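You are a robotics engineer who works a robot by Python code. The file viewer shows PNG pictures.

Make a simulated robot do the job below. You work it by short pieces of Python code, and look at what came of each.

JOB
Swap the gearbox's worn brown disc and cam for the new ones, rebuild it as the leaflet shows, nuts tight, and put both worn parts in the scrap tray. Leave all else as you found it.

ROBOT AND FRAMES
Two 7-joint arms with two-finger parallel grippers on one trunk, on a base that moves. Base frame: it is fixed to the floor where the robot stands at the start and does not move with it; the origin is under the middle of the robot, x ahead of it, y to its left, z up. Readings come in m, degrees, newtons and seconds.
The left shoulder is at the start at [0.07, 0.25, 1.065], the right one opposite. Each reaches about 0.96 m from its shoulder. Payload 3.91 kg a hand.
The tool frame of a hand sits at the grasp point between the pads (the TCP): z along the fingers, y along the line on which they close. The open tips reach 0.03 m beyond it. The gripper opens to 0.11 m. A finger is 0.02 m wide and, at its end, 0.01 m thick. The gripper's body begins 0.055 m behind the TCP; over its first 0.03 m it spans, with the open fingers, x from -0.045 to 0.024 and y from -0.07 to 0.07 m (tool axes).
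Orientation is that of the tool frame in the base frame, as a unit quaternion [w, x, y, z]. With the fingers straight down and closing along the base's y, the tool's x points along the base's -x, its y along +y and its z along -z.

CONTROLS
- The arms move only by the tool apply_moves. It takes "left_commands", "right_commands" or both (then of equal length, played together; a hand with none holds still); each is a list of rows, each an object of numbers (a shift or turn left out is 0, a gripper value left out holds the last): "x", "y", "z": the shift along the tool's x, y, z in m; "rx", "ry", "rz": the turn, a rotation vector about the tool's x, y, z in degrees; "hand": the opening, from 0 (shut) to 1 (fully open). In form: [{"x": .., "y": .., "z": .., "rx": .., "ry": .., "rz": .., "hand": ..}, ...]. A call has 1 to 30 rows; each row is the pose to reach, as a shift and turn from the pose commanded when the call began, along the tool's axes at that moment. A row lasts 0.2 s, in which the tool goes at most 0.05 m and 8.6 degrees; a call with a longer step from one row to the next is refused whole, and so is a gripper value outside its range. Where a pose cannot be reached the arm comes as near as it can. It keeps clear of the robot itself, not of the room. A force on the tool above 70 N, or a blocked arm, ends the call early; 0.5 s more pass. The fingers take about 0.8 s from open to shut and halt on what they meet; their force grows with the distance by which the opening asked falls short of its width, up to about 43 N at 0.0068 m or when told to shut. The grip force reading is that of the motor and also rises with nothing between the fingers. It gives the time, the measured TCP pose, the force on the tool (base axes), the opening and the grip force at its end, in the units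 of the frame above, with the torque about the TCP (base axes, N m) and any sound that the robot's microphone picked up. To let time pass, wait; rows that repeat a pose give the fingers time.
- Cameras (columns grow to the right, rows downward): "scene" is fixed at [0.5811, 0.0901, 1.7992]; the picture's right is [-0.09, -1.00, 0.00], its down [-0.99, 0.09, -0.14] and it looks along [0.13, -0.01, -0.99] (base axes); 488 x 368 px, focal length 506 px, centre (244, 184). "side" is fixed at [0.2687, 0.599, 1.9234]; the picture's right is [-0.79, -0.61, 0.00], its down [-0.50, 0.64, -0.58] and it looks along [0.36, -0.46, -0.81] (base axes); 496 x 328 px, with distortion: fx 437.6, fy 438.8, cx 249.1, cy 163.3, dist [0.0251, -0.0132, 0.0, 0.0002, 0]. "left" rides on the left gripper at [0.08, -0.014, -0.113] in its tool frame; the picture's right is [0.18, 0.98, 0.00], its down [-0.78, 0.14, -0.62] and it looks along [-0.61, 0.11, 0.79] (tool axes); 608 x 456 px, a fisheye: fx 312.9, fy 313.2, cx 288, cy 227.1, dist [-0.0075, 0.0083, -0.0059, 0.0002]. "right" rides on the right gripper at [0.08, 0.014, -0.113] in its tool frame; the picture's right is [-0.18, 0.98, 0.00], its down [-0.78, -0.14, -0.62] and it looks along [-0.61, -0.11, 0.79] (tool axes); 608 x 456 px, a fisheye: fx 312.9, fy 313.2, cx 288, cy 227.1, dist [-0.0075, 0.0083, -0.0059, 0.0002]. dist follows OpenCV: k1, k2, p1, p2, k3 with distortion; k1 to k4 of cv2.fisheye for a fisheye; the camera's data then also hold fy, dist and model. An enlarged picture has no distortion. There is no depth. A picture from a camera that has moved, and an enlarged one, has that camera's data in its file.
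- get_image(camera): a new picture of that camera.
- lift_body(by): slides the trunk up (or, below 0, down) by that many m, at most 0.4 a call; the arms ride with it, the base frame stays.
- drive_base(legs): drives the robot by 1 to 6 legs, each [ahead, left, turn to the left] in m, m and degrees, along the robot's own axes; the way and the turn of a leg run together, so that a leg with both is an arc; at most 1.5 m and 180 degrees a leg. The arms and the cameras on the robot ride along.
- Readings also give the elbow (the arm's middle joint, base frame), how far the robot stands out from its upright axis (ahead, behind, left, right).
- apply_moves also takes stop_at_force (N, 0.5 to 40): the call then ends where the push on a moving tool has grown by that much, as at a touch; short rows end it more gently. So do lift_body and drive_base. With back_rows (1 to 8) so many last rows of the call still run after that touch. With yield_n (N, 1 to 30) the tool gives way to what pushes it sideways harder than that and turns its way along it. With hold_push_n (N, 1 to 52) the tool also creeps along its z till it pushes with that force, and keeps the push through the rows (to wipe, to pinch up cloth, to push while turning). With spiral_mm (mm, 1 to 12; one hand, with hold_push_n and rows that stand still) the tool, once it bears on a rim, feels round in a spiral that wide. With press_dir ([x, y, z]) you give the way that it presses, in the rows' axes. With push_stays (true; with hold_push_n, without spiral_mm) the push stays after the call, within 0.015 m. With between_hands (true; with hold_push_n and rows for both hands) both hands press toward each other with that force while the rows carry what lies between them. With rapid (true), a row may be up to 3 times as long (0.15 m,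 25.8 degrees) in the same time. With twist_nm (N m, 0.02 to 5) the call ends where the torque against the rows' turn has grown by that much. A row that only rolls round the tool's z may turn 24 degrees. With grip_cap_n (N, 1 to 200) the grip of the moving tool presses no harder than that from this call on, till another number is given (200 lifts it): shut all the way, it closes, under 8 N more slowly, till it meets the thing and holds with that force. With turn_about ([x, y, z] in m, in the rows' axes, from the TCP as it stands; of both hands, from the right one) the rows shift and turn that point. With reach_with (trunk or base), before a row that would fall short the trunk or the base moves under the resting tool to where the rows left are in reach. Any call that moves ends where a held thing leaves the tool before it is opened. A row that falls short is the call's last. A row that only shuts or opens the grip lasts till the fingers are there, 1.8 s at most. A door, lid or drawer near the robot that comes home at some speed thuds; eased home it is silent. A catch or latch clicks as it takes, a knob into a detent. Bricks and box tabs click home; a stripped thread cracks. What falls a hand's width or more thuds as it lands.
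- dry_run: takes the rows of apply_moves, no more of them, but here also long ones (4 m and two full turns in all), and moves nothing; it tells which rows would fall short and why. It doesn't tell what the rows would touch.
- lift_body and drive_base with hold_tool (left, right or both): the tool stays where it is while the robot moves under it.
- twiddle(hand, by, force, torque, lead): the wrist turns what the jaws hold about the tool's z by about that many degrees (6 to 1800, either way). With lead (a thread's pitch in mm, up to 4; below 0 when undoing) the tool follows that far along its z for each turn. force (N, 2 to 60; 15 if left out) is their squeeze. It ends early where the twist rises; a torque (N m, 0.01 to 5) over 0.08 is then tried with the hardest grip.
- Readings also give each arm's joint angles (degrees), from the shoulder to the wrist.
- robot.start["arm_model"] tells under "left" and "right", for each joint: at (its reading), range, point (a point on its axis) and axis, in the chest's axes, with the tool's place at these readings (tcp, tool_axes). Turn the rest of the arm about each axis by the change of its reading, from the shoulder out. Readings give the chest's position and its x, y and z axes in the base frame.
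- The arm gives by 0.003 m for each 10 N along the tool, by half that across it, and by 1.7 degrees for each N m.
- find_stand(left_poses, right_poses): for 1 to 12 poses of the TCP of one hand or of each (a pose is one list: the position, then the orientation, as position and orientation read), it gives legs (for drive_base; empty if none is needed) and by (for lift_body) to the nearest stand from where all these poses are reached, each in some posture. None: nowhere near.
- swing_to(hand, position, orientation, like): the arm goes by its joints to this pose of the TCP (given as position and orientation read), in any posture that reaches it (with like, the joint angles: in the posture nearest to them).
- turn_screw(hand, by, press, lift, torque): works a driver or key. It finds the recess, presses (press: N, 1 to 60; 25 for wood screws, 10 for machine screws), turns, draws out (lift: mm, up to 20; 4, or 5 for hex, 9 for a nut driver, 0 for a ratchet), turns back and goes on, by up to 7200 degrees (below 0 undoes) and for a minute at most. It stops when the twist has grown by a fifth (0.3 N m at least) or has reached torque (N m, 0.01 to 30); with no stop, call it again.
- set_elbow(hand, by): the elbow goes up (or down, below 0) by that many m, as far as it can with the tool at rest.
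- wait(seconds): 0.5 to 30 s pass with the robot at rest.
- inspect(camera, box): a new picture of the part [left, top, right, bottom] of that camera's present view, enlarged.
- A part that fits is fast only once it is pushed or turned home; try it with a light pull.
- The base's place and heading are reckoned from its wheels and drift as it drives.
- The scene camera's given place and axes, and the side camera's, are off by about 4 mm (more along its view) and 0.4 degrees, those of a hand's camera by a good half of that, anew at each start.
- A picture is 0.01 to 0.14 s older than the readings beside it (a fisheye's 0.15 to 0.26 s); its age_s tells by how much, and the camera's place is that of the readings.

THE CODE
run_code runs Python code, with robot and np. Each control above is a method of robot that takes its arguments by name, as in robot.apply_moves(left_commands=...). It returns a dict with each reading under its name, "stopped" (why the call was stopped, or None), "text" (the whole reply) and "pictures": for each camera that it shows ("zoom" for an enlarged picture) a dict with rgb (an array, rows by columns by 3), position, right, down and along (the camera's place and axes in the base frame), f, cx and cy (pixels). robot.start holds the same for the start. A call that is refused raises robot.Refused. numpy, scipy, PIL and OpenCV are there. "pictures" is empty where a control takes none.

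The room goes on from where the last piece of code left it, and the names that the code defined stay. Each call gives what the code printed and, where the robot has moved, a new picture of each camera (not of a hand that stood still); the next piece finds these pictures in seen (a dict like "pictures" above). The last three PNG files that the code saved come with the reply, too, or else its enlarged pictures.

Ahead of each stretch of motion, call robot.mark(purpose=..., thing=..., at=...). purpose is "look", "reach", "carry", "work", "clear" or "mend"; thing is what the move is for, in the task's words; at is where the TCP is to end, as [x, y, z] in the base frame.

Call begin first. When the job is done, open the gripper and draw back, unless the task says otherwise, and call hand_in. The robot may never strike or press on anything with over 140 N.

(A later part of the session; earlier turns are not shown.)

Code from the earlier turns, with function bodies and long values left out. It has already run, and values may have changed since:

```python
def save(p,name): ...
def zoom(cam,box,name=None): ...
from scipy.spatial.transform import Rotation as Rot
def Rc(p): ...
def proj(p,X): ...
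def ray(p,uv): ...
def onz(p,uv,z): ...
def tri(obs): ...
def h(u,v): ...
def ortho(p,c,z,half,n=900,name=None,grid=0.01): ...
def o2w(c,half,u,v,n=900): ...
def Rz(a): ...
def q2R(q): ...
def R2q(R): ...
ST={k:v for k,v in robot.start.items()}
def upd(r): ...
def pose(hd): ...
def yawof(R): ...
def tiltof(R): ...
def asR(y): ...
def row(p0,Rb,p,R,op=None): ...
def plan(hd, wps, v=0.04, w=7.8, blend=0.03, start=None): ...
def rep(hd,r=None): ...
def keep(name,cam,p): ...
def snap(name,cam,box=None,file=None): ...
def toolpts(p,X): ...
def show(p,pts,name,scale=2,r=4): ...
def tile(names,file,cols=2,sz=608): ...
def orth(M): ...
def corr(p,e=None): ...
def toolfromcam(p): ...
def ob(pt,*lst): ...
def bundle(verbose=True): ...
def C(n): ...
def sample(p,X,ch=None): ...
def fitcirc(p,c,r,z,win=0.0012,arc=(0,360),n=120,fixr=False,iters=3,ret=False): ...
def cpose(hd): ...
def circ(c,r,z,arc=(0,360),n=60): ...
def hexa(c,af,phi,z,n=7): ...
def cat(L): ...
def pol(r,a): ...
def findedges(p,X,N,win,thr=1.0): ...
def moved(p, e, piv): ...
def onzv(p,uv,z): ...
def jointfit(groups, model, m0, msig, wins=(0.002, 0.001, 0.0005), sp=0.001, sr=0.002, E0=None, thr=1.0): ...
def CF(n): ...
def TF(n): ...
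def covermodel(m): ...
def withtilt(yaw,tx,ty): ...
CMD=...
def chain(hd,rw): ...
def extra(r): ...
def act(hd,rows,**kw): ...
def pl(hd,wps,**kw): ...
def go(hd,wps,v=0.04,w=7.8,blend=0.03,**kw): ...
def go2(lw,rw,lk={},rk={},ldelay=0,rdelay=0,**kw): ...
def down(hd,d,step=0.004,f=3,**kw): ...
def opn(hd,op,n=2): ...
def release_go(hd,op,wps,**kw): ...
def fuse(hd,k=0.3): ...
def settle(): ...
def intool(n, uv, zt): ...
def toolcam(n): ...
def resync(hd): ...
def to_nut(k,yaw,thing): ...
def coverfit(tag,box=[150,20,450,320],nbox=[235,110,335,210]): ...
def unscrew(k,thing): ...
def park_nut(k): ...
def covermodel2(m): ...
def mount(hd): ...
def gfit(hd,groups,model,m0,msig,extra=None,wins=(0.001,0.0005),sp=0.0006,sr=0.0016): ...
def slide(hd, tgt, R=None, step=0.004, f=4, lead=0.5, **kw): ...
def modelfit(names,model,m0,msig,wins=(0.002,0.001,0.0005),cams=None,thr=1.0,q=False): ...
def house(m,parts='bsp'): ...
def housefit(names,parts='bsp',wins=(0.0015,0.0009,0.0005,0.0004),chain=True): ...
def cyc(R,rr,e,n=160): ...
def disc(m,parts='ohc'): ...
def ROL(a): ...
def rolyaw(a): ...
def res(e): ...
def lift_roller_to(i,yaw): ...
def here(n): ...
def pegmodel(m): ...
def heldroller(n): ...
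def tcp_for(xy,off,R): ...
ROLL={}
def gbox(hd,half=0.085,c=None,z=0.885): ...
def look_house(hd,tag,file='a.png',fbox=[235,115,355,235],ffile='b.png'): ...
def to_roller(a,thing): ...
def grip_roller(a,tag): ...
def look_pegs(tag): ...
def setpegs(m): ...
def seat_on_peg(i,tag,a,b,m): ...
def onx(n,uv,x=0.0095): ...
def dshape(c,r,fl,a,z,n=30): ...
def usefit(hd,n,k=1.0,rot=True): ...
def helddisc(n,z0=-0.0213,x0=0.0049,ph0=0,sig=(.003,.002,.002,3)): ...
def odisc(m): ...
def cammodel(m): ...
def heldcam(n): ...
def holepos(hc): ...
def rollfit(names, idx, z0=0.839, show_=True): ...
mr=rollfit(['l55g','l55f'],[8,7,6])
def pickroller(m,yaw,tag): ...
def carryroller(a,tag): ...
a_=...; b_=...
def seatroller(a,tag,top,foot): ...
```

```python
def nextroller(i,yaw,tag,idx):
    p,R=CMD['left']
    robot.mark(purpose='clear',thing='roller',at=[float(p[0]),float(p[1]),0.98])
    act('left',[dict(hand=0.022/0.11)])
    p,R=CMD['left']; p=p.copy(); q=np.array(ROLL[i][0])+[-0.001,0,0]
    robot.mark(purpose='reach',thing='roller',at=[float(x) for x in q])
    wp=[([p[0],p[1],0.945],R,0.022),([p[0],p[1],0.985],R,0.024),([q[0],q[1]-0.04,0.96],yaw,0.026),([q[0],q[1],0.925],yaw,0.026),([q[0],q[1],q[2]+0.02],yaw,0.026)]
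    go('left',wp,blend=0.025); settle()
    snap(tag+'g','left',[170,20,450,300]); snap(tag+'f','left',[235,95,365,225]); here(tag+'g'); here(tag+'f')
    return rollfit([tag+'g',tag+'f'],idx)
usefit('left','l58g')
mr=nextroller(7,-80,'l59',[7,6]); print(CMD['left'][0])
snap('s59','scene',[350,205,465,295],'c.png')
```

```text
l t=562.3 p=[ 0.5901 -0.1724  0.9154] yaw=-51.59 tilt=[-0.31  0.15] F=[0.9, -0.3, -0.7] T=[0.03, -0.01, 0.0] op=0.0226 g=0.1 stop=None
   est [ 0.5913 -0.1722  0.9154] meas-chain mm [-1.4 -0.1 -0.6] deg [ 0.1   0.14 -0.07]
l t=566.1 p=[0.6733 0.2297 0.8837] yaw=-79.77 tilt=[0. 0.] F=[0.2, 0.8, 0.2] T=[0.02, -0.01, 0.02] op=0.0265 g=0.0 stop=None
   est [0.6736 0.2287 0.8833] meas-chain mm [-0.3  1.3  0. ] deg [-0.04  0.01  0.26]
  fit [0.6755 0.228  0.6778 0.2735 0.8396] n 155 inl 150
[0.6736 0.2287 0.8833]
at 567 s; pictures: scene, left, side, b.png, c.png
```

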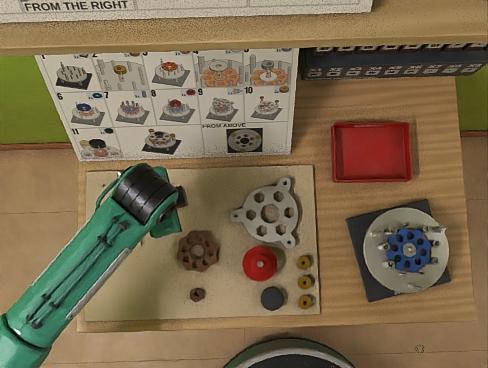

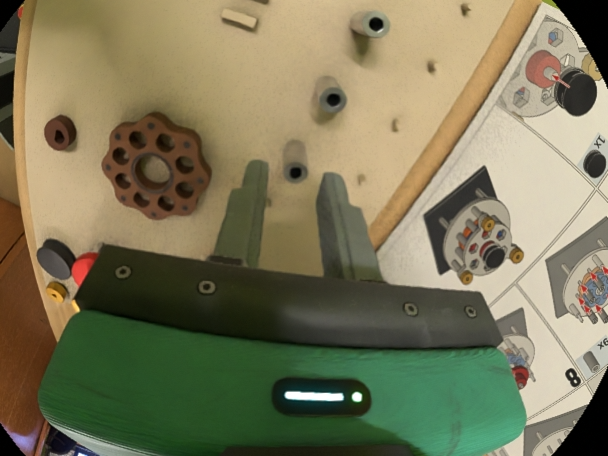

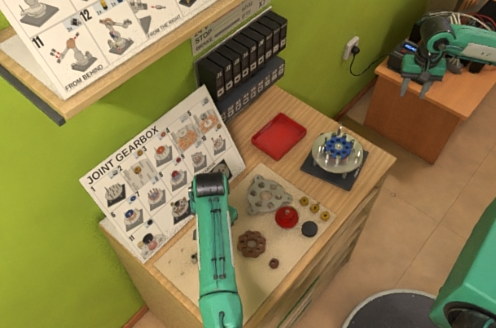

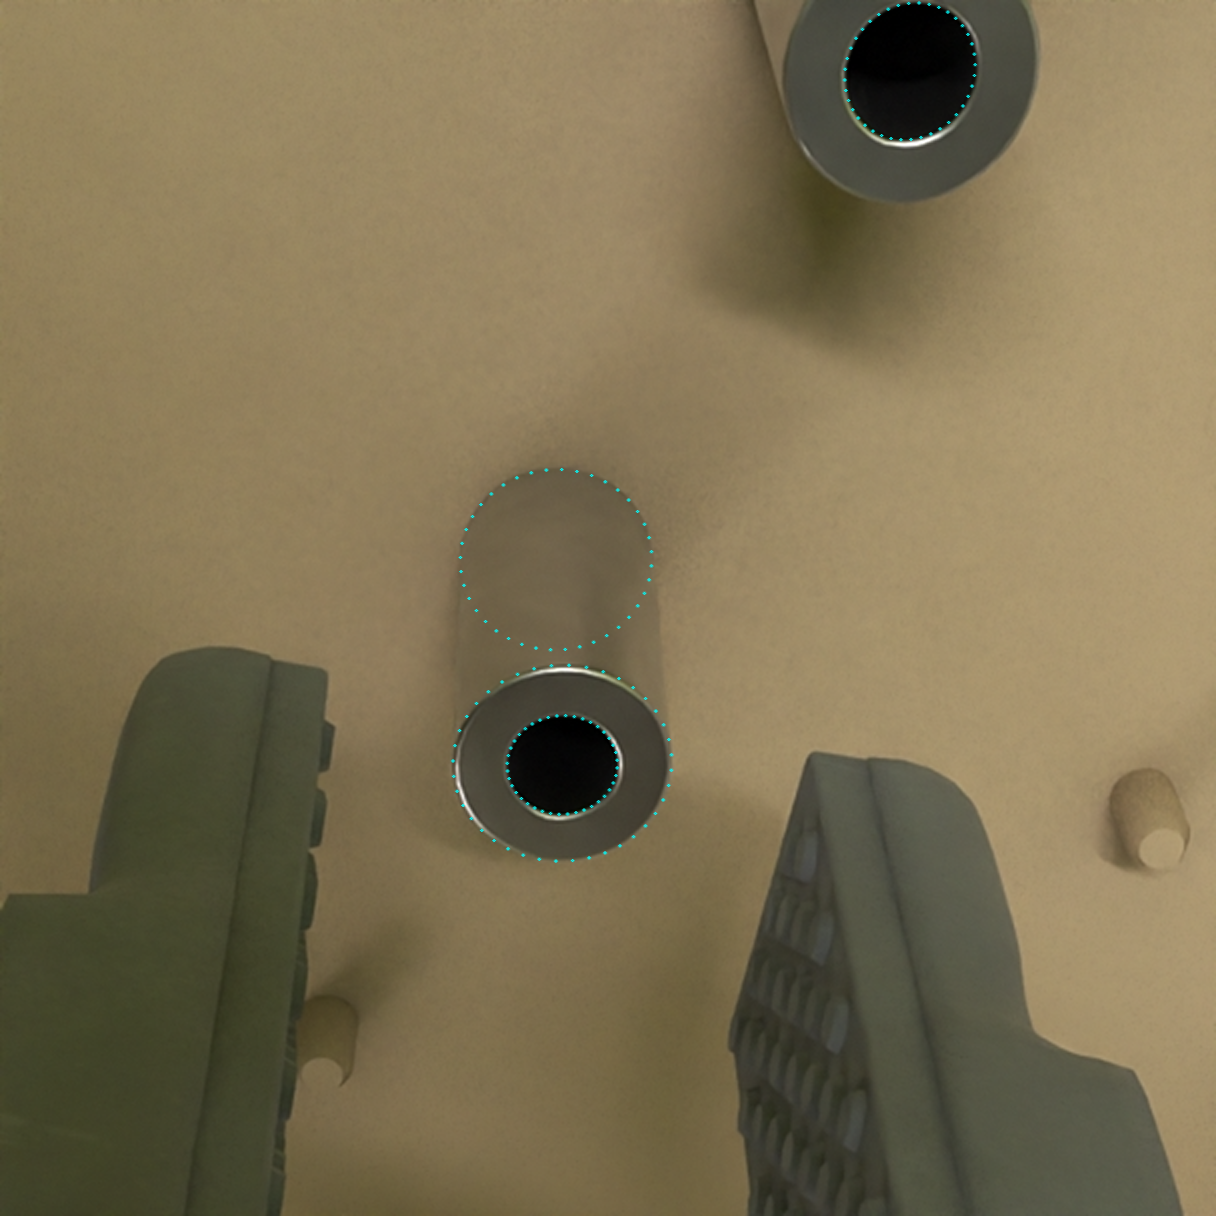

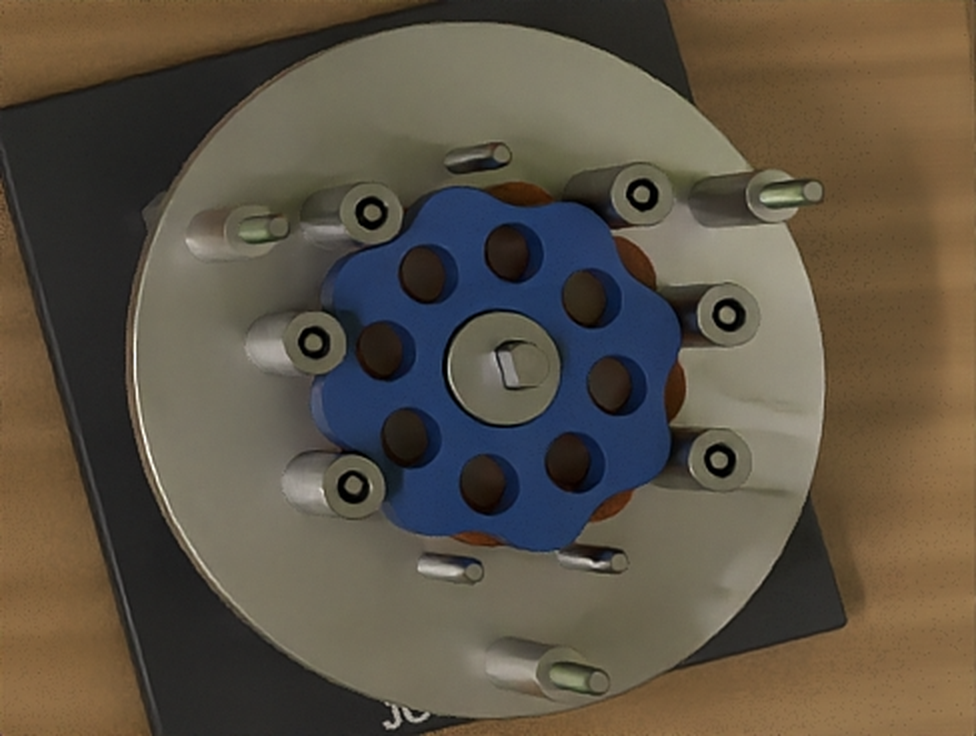

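```python
pickroller(mr,-80,'l60')
if 0.011<ST['left_opening']<0.0145:
    a_,b_=carryroller(-1.33,'l61'); print(ROL(-1.33))
```

```text
l t=567.7 p=[0.6744 0.2275 0.8631] yaw=-79.77 tilt=[ 0.09 -0.07] F=[-0.5, 0.5, 0.3] T=[0.02, -0.01, 0.03] op=0.0265 g=0.0 stop=None
   est [0.6753 0.2281 0.8635] meas-chain mm [-0.5 -0.1 -1.3] deg [-0.12 -0.04  0.25]
l t=569.8 p=[0.6746 0.2276 0.8641] yaw=-79.77 tilt=[-0.01  0.16] F=[0.0, 0.6, -0.4] T=[0.04, 0.02, 0.01] op=0.0129 g=16.7 stop=None
   est [0.6751 0.2279 0.8636] meas-chain mm [-0.7 -0.7  0.4] deg [0.2  0.03 0.19]
l t=574.3 p=[ 0.5992 -0.2017  0.9501] yaw=-91.46 tilt=[0.24 0.08] F=[0.5, 0.6, -0.1] T=[-0.03, 0.01, 0.0] op=0.0129 g=16.6 stop=None
   est [ 0.601  -0.202   0.9505] meas-chain mm [-1.7 -0.3  0.1] deg [ 0.03 -0.26 -0.12]
l61g fit [ 0.5994 -0.2023  0.95  ] -91.41 [0.33 0.06] | cam-fit [ 0.91 -0.56  1.2 ] [-0.08  0.07 -0.04] | read-fit [-0.18  0.62  0.11] n [326, 136, 70]
roller top [ -0.4767  -0.0472 -23.358 ] foot [-0.8776 -0.686 ]
[ 0.6015 -0.2019]
at 575 s; pictures: scene, left, side, b.png, a.png
```

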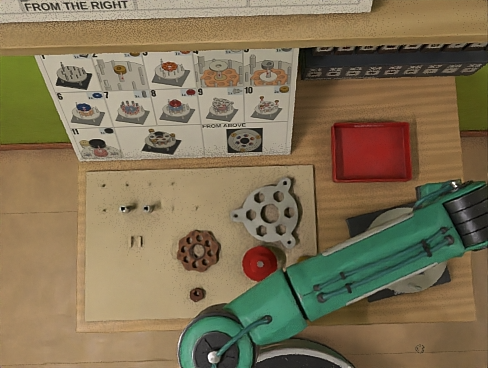

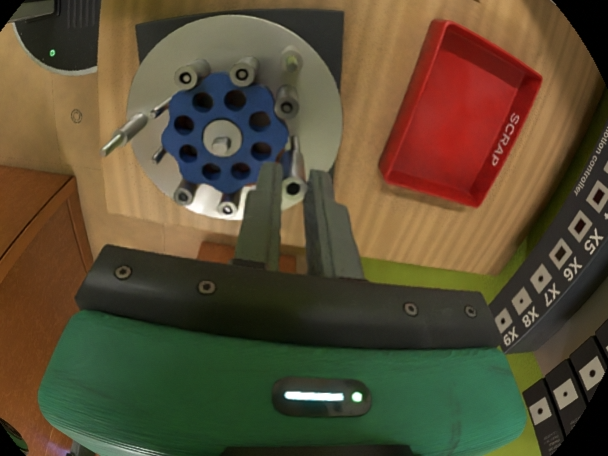

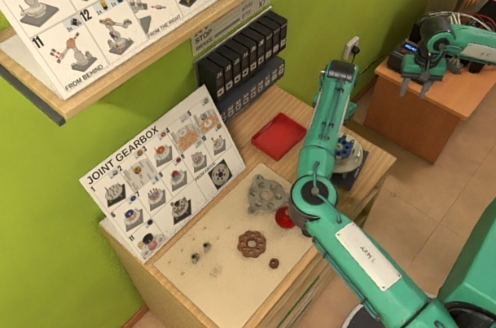

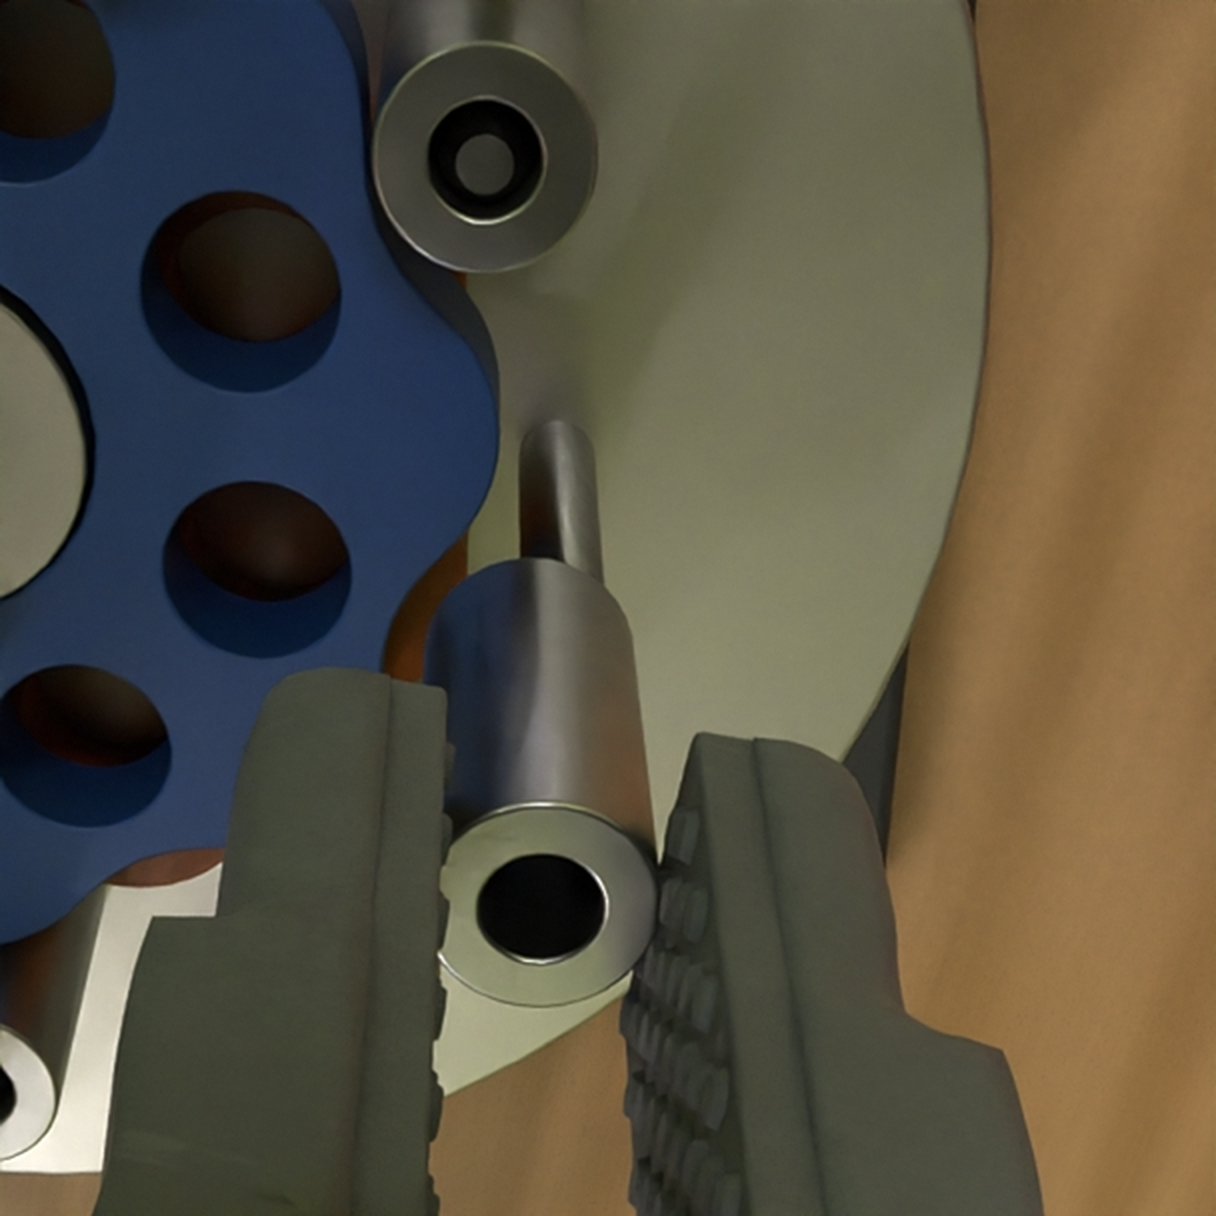

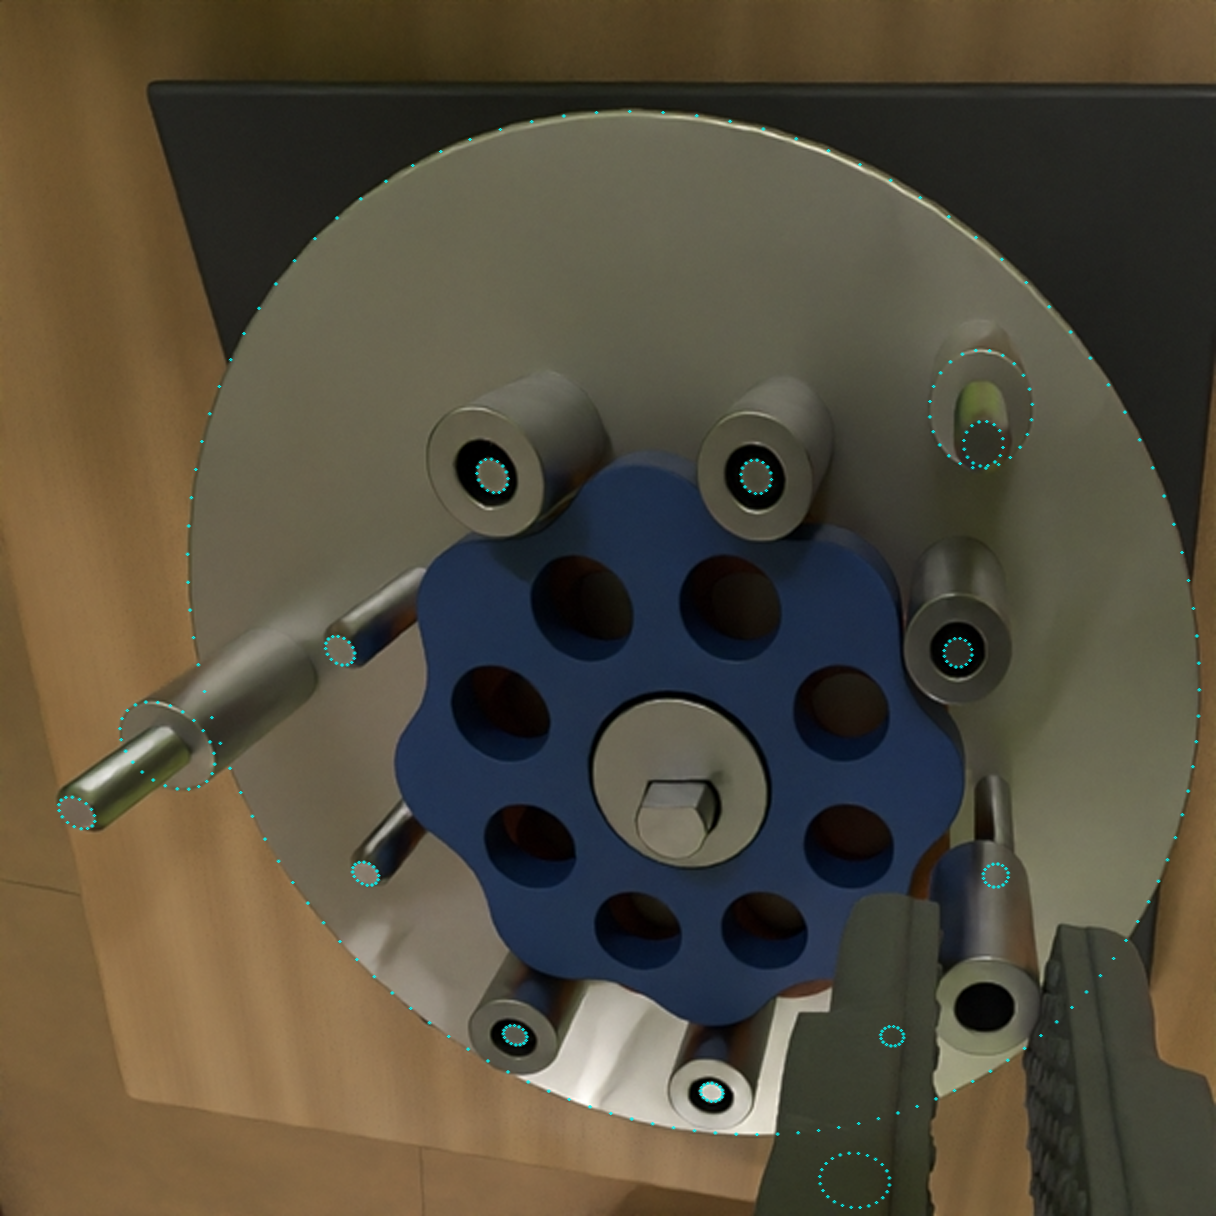

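```python
tp=a_.copy(); tp[:2]=(a_[:2]+b_[:2])/2
zs=seatroller(-1.33,'l61',tp,b_); settle()
look_house('left','l62',file=None,fbox=[235,95,365,225]); heldroller('l62f')
```

```text
l t=578.1 p=[ 0.602  -0.2023  0.9138] yaw=-91.46 tilt=[0.25 0.24] F=[-0.2, 1.3, 3.8] T=[0.01, 0.04, 0.05] op=0.0128 g=16.8 stop=None
   est [ 0.6019 -0.2026  0.9124] meas-chain mm [-0.2  0.5  1.4] deg [ 0.19 -0.2  -0.11]
seat z 0.9129579995360174 target [ 0.602  -0.2027]
l62g fit [ 0.6016 -0.2028  0.9133] -91.46 [0.26 0.04] | cam-fit [ 0.03  0.68 -0.4 ] [0.06 0.1  0.02] | read-fit [0.43 0.62 0.51] n [318, 161, 53]
roller top [ -0.2536  -0.0154 -23.8996] foot [-0.3426 -0.2522]
at 579 s; pictures: scene, left, side, b.png
```

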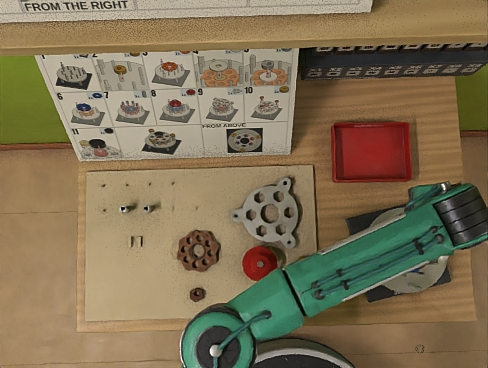

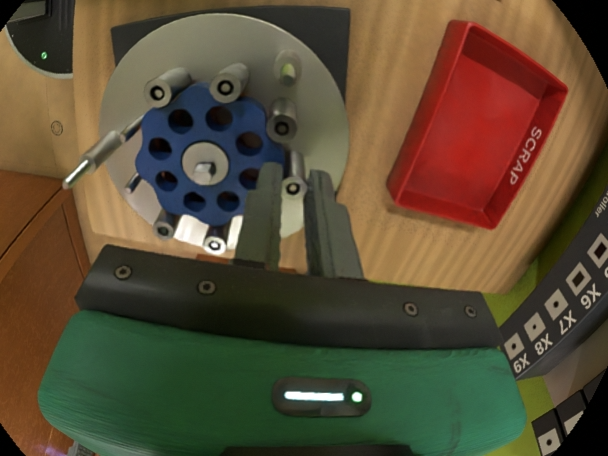

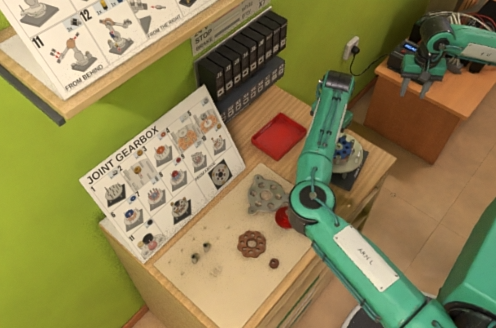

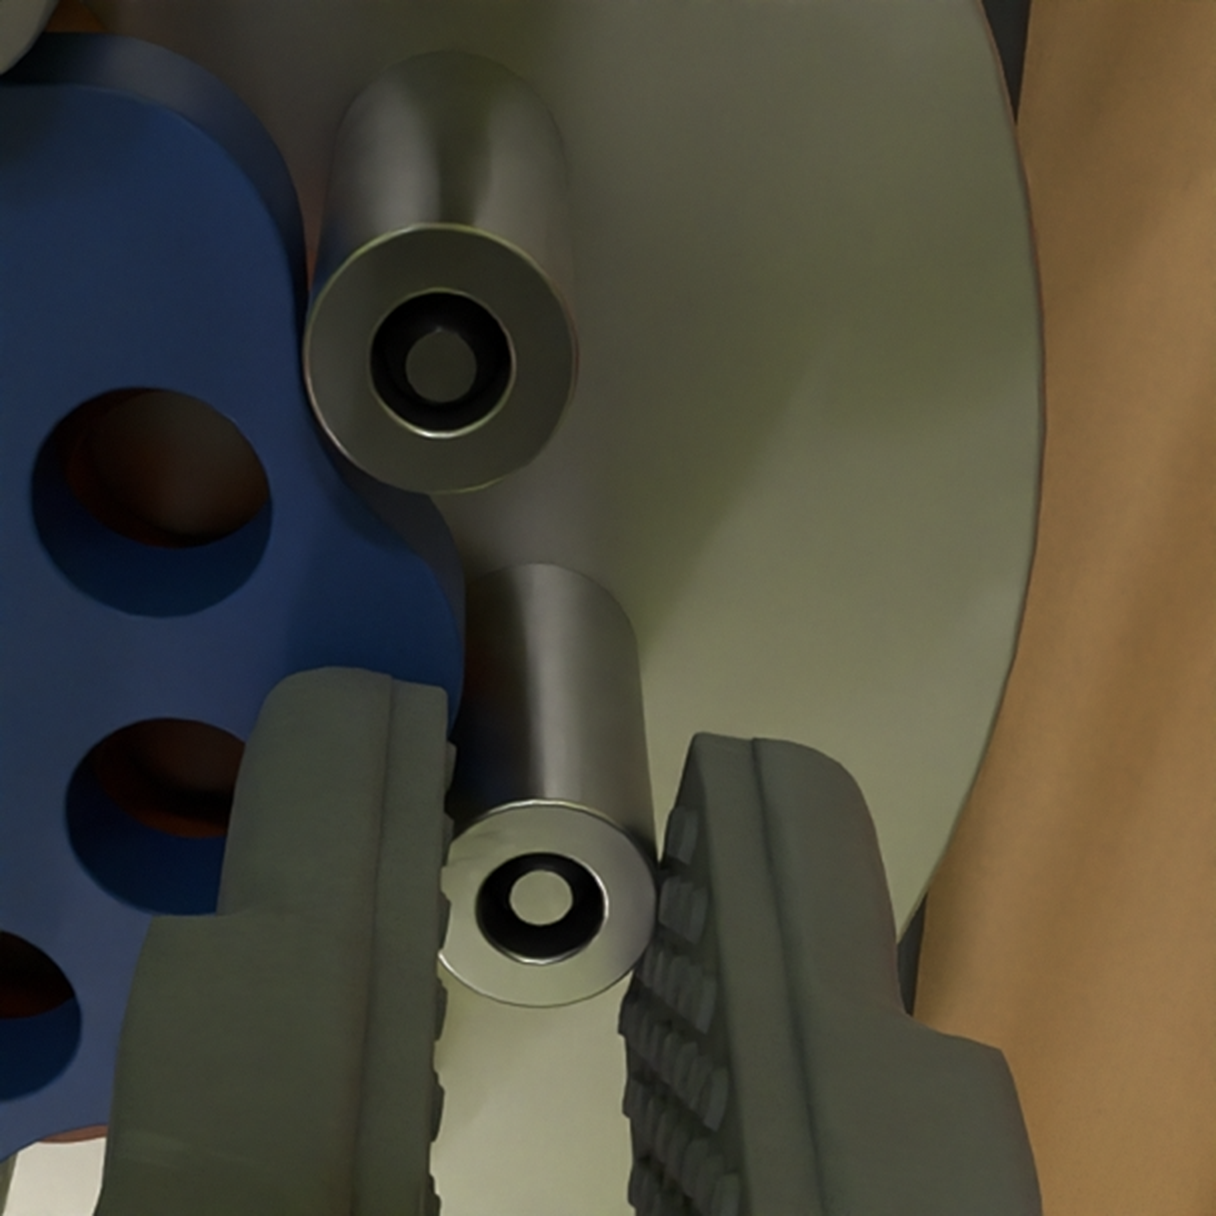

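```python
def nextroller(i,yaw,tag,idx,up=0.001):
    p,R=CMD['left']
    robot.mark(purpose='clear',thing='roller',at=[float(p[0]),float(p[1]),0.98])
    act('left',[dict(z=-up,hand=0.022/0.11),dict(z=-up,hand=0.022/0.11)])
    p,R=CMD['left']; p=p.copy(); q=np.array(ROLL[i][0])
    robot.mark(purpose='reach',thing='roller',at=[float(x) for x in q])
    wp=[([p[0],p[1],0.945],R,0.022),([p[0],p[1],0.985],R,0.024),([q[0],q[1]-0.04,0.96],yaw,0.026),([q[0],q[1],0.925],yaw,0.026),([q[0],q[1],q[2]+0.02],yaw,0.026)]
    go('left',wp,blend=0.025); settle()
    snap(tag+'g','left',[170,20,450,300]); snap(tag+'f','left',[235,95,365,225]); here(tag+'g'); here(tag+'f')
    return rollfit([tag+'g',tag+'f'],idx)
mr=nextroller(6,-75,'l63',[6,5]); print(CMD['left'][0])
snap('s63','scene',[350,205,465,295],'c.png')
```

```text
l t=579.6 p=[ 0.6022 -0.2023  0.9136] yaw=-91.46 tilt=[0.16 0.16] F=[-0.2, -0.2, -1.5] T=[0.02, -0.02, 0.01] op=0.0218 g=0.0 stop=None
   est [ 0.602  -0.2025  0.9133] meas-chain mm [ 0.1  0.3 -0.2] deg [ 0.09 -0.06 -0.08]
l t=583.9 p=[0.678  0.2747 0.8825] yaw=-75.14 tilt=[-0.07 -0.09] F=[0.4, 0.8, 0.1] T=[0.01, 0.01, -0.04] op=0.0254 g=0.1 stop=None
   est [0.6771 0.274  0.8833] meas-chain mm [ 0.3  1.8 -1.4] deg [-0.14  0.04 -0.08]
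  fit [0.6765 0.2737 0.6797 0.3177 0.8409] n 160 inl 156
[0.6771 0.274  0.8833]
at 584 s; pictures: scene, left, side, b.png, c.png
```

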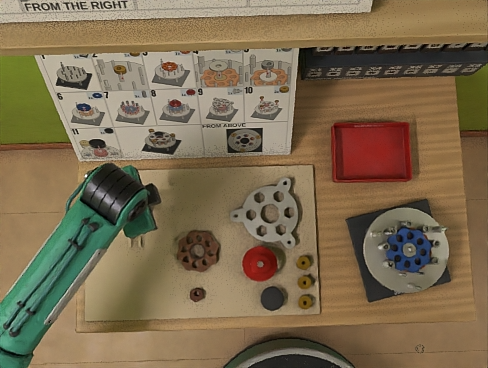

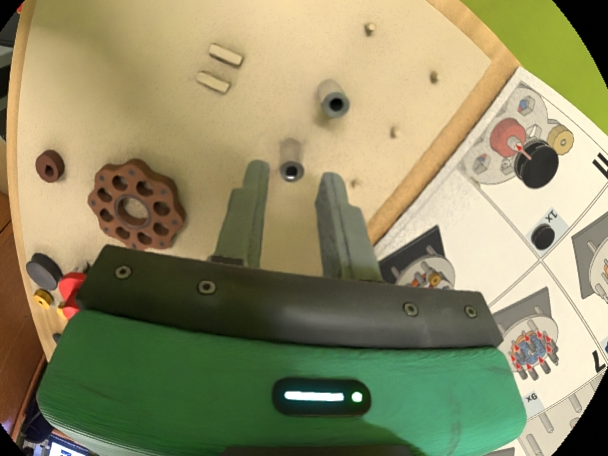

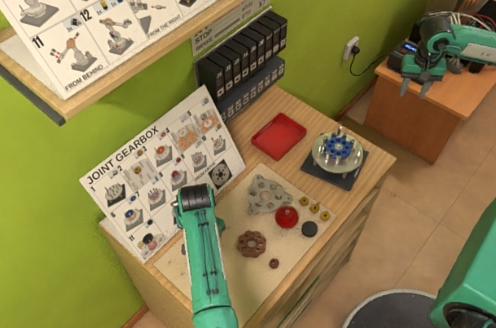

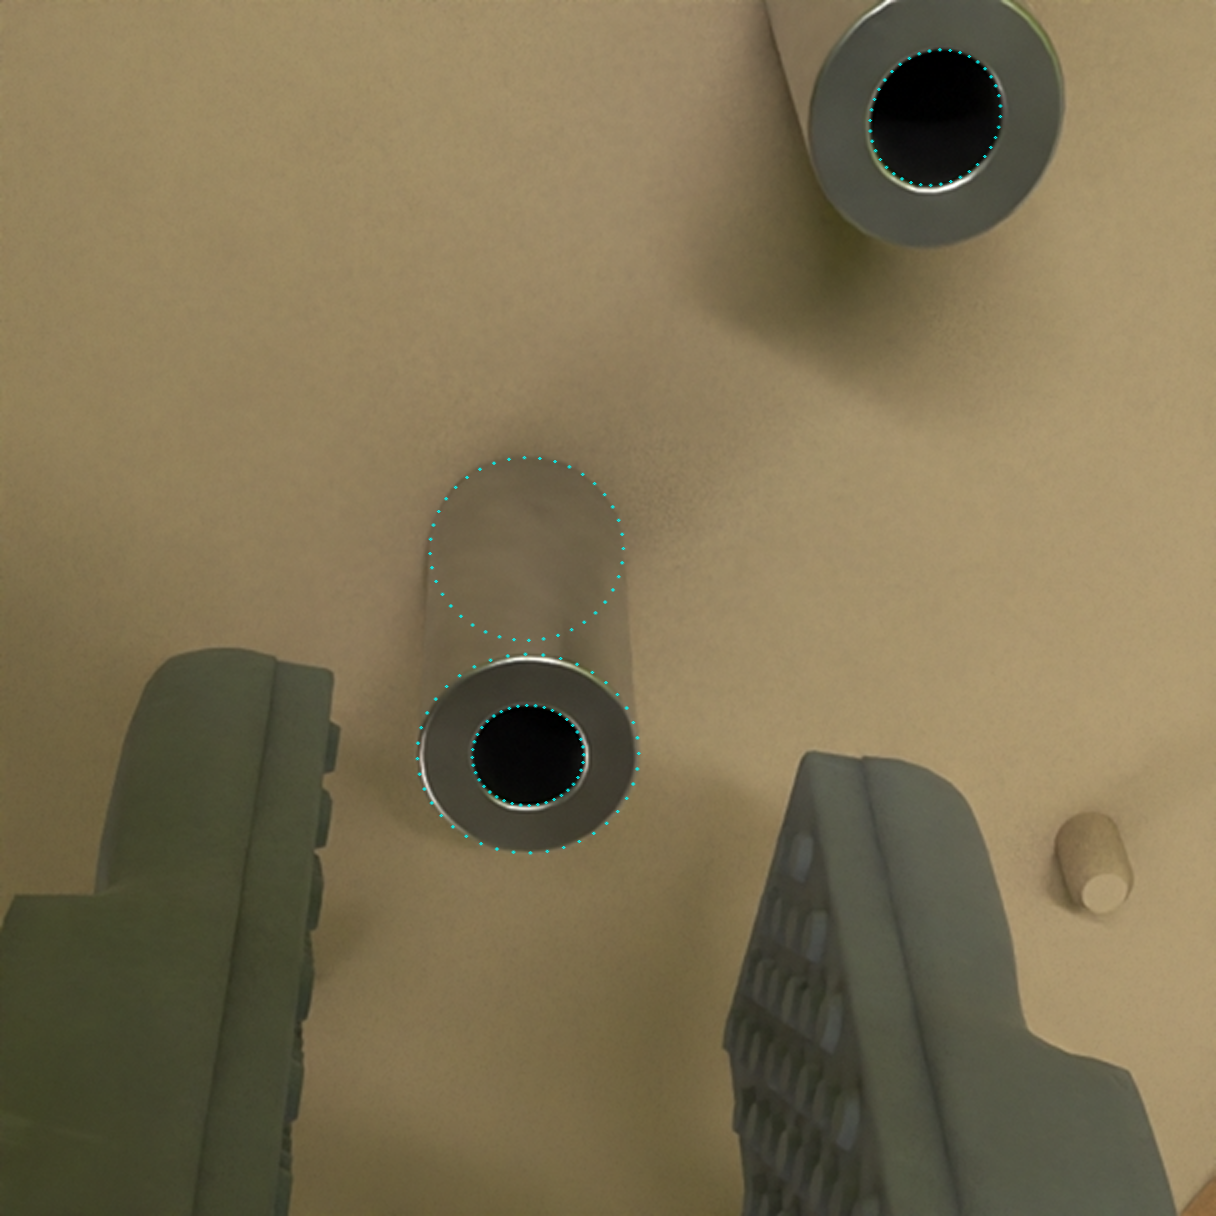

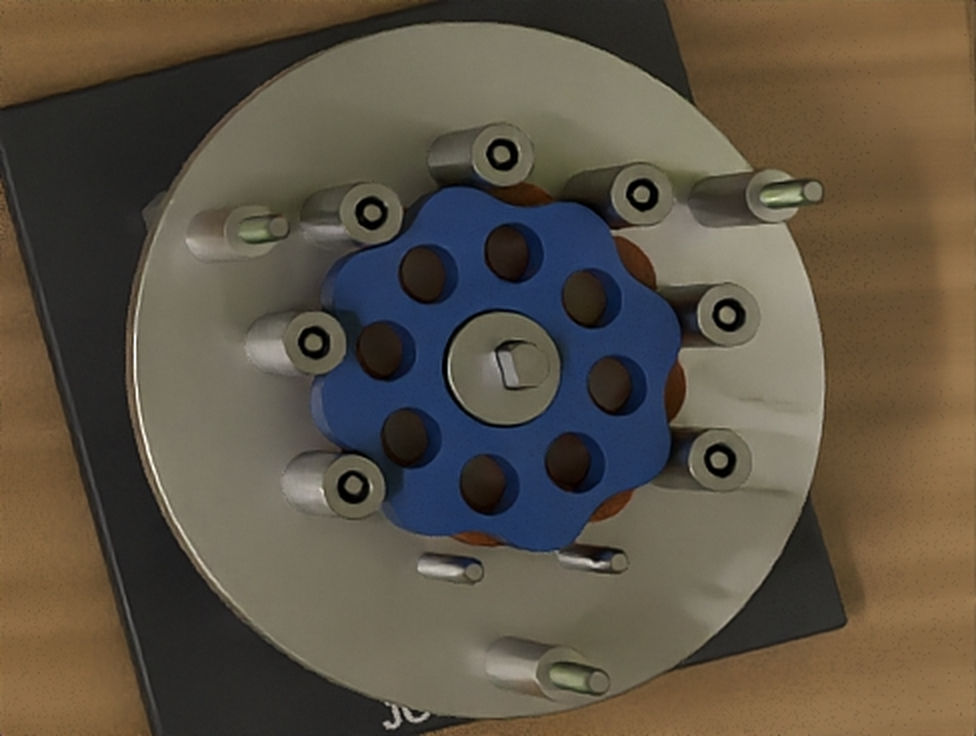

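```python
pickroller(mr,-75,'l64')
if 0.011<ST['left_opening']<0.0145:
    a_,b_=carryroller(198.67,'l65'); print(ROL(198.67))
```

```text
l t=585.5 p=[0.6765 0.2748 0.8639] yaw=-75.14 tilt=[-0.07 -0.09] F=[0.9, -0.9, -0.4] T=[0.03, -0.01, 0.01] op=0.0254 g=0.2 stop=None
   est [0.6763 0.274  0.8647] meas-chain mm [-0.5  0.3 -1.5] deg [-0.11  0.07 -0.08]
l t=586.6 p=[0.6765 0.2749 0.8642] yaw=-75.14 tilt=[-0.16 -0.02] F=[-0.4, -0.4, 1.7] T=[-0.02, 0.01, -0.02] op=0.0132 g=10.9 stop=None
   est [0.6762 0.2741 0.8645] meas-chain mm [-0.3  0.3 -0.9] deg [ 0.03  0.13 -0.08]
l t=591.0 p=[ 0.5142 -0.2161  0.9507] yaw=-71.45 tilt=[-0.29 -0.21] F=[-0.2, 0.1, -0.9] T=[0.02, 0.04, 0.01] op=0.0131 g=16.8 stop=None
   est [ 0.5132 -0.2157  0.9505] meas-chain mm [ 1.  -0.9 -0.1] deg [-0.25  0.26 -0.13]
l65g fit [ 0.5147 -0.216   0.9501] -71.47 [-0.23 -0.21] | cam-fit [-0.83 -0.53  0.27] [-0.1   0.01  0.02] | read-fit [-0.31  0.01  0.85] n [313, 135, 112]
roller top [ -0.8492  -0.2625 -23.7887] foot [-0.7102  0.2425]
[ 0.5129 -0.2154]
at 592 s; pictures: scene, left, side, b.png, a.png
```

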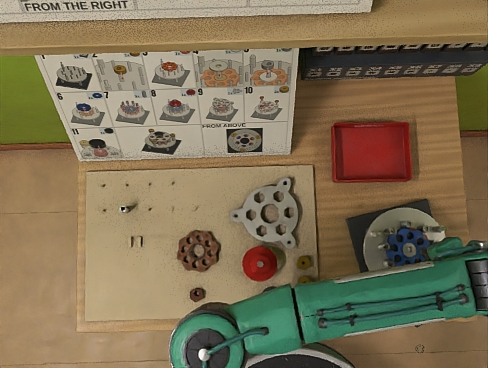

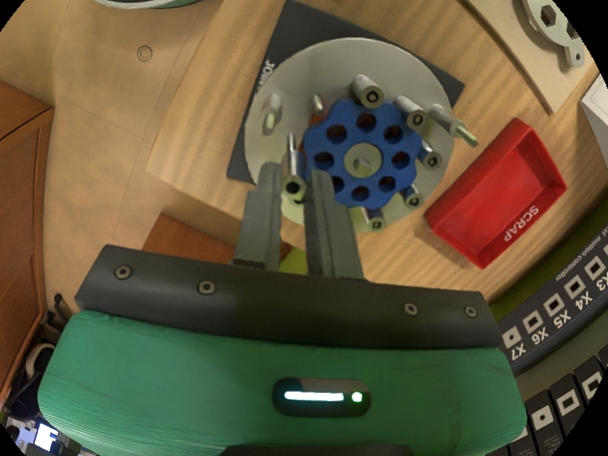

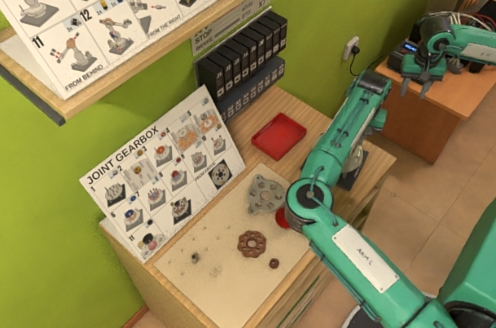

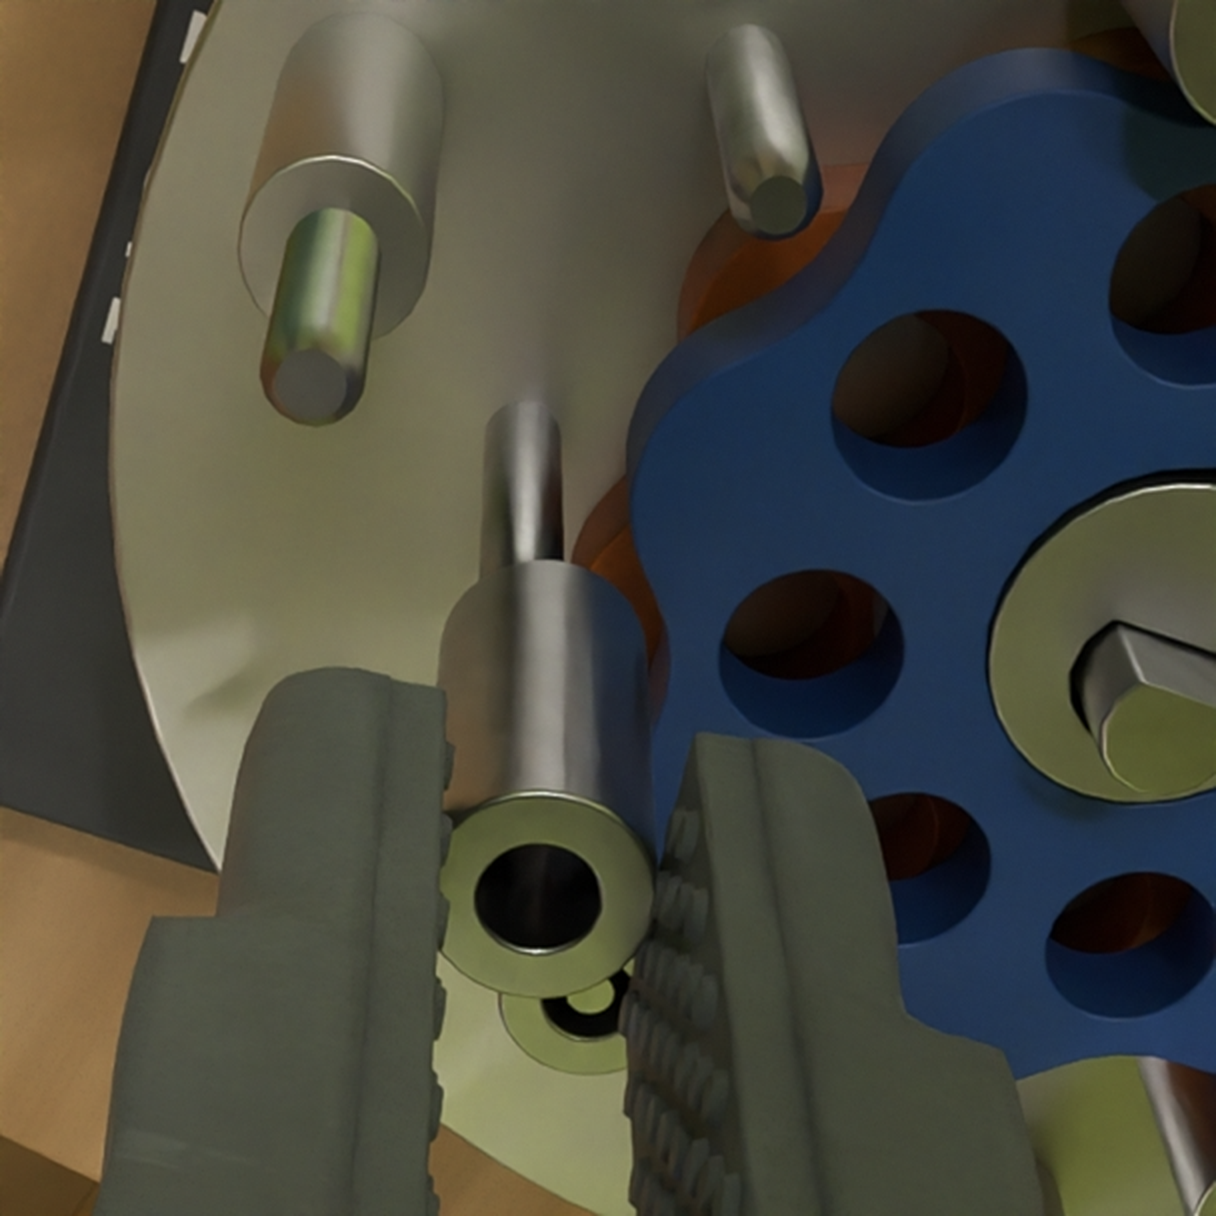

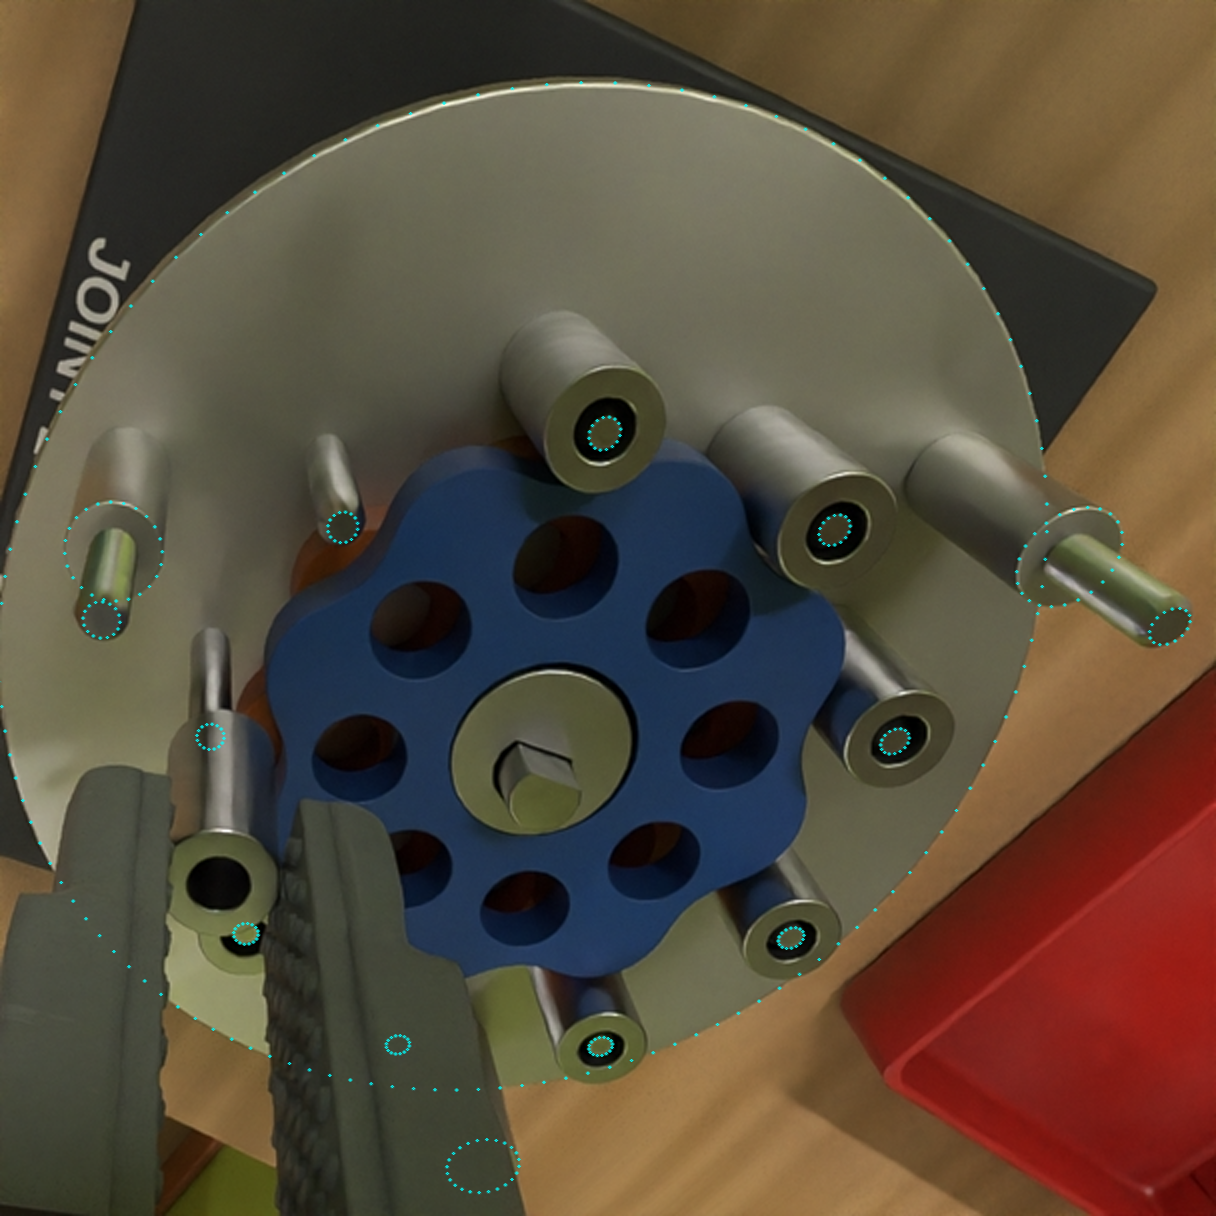

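```python
tp=a_.copy(); tp[:2]=(a_[:2]+b_[:2])/2
zs=seatroller(198.67,'l65',tp,b_); settle()
look_house('left','l66',file=None,fbox=[235,95,365,225]); heldroller('l66f')
```

```text
l t=594.9 p=[ 0.5126 -0.2157  0.9152] yaw=-70.94 tilt=[0.27 0.37] F=[0.3, 0.5, 0.9] T=[-0.02, 0.0, 0.01] op=0.013 g=16.4 stop=stopped in row 13 (left hand): the force on the tool changed by as much as was asked; the commanded pose now lies on the row's line, as far along as the tool got
  > stopped in row 13 (left hand): the force on the tool changed by as much as was asked; the commanded pose now lies on the row's line, as far along as the tool got
   est [ 0.5122 -0.2165  0.915 ] meas-chain mm [-0.9 -0.3  2.6] deg [ 0.29 -0.27  0.4 ]
seat z 0.9133887051472892 target [ 0.513  -0.2162]
l66g fit [ 0.5126 -0.216   0.9147] -70.96 [0.29 0.29] | cam-fit [-0.87 -1.21  0.12] [-0.08  0.03  0.04] | read-fit [-0.01  0.34  0.5 ] n [291, 143, 91]
roller top [ -0.462   -0.1565 -24.4647] foot [-0.567  -0.1373]
at 595 s; pictures: scene, left, side, b.png
```

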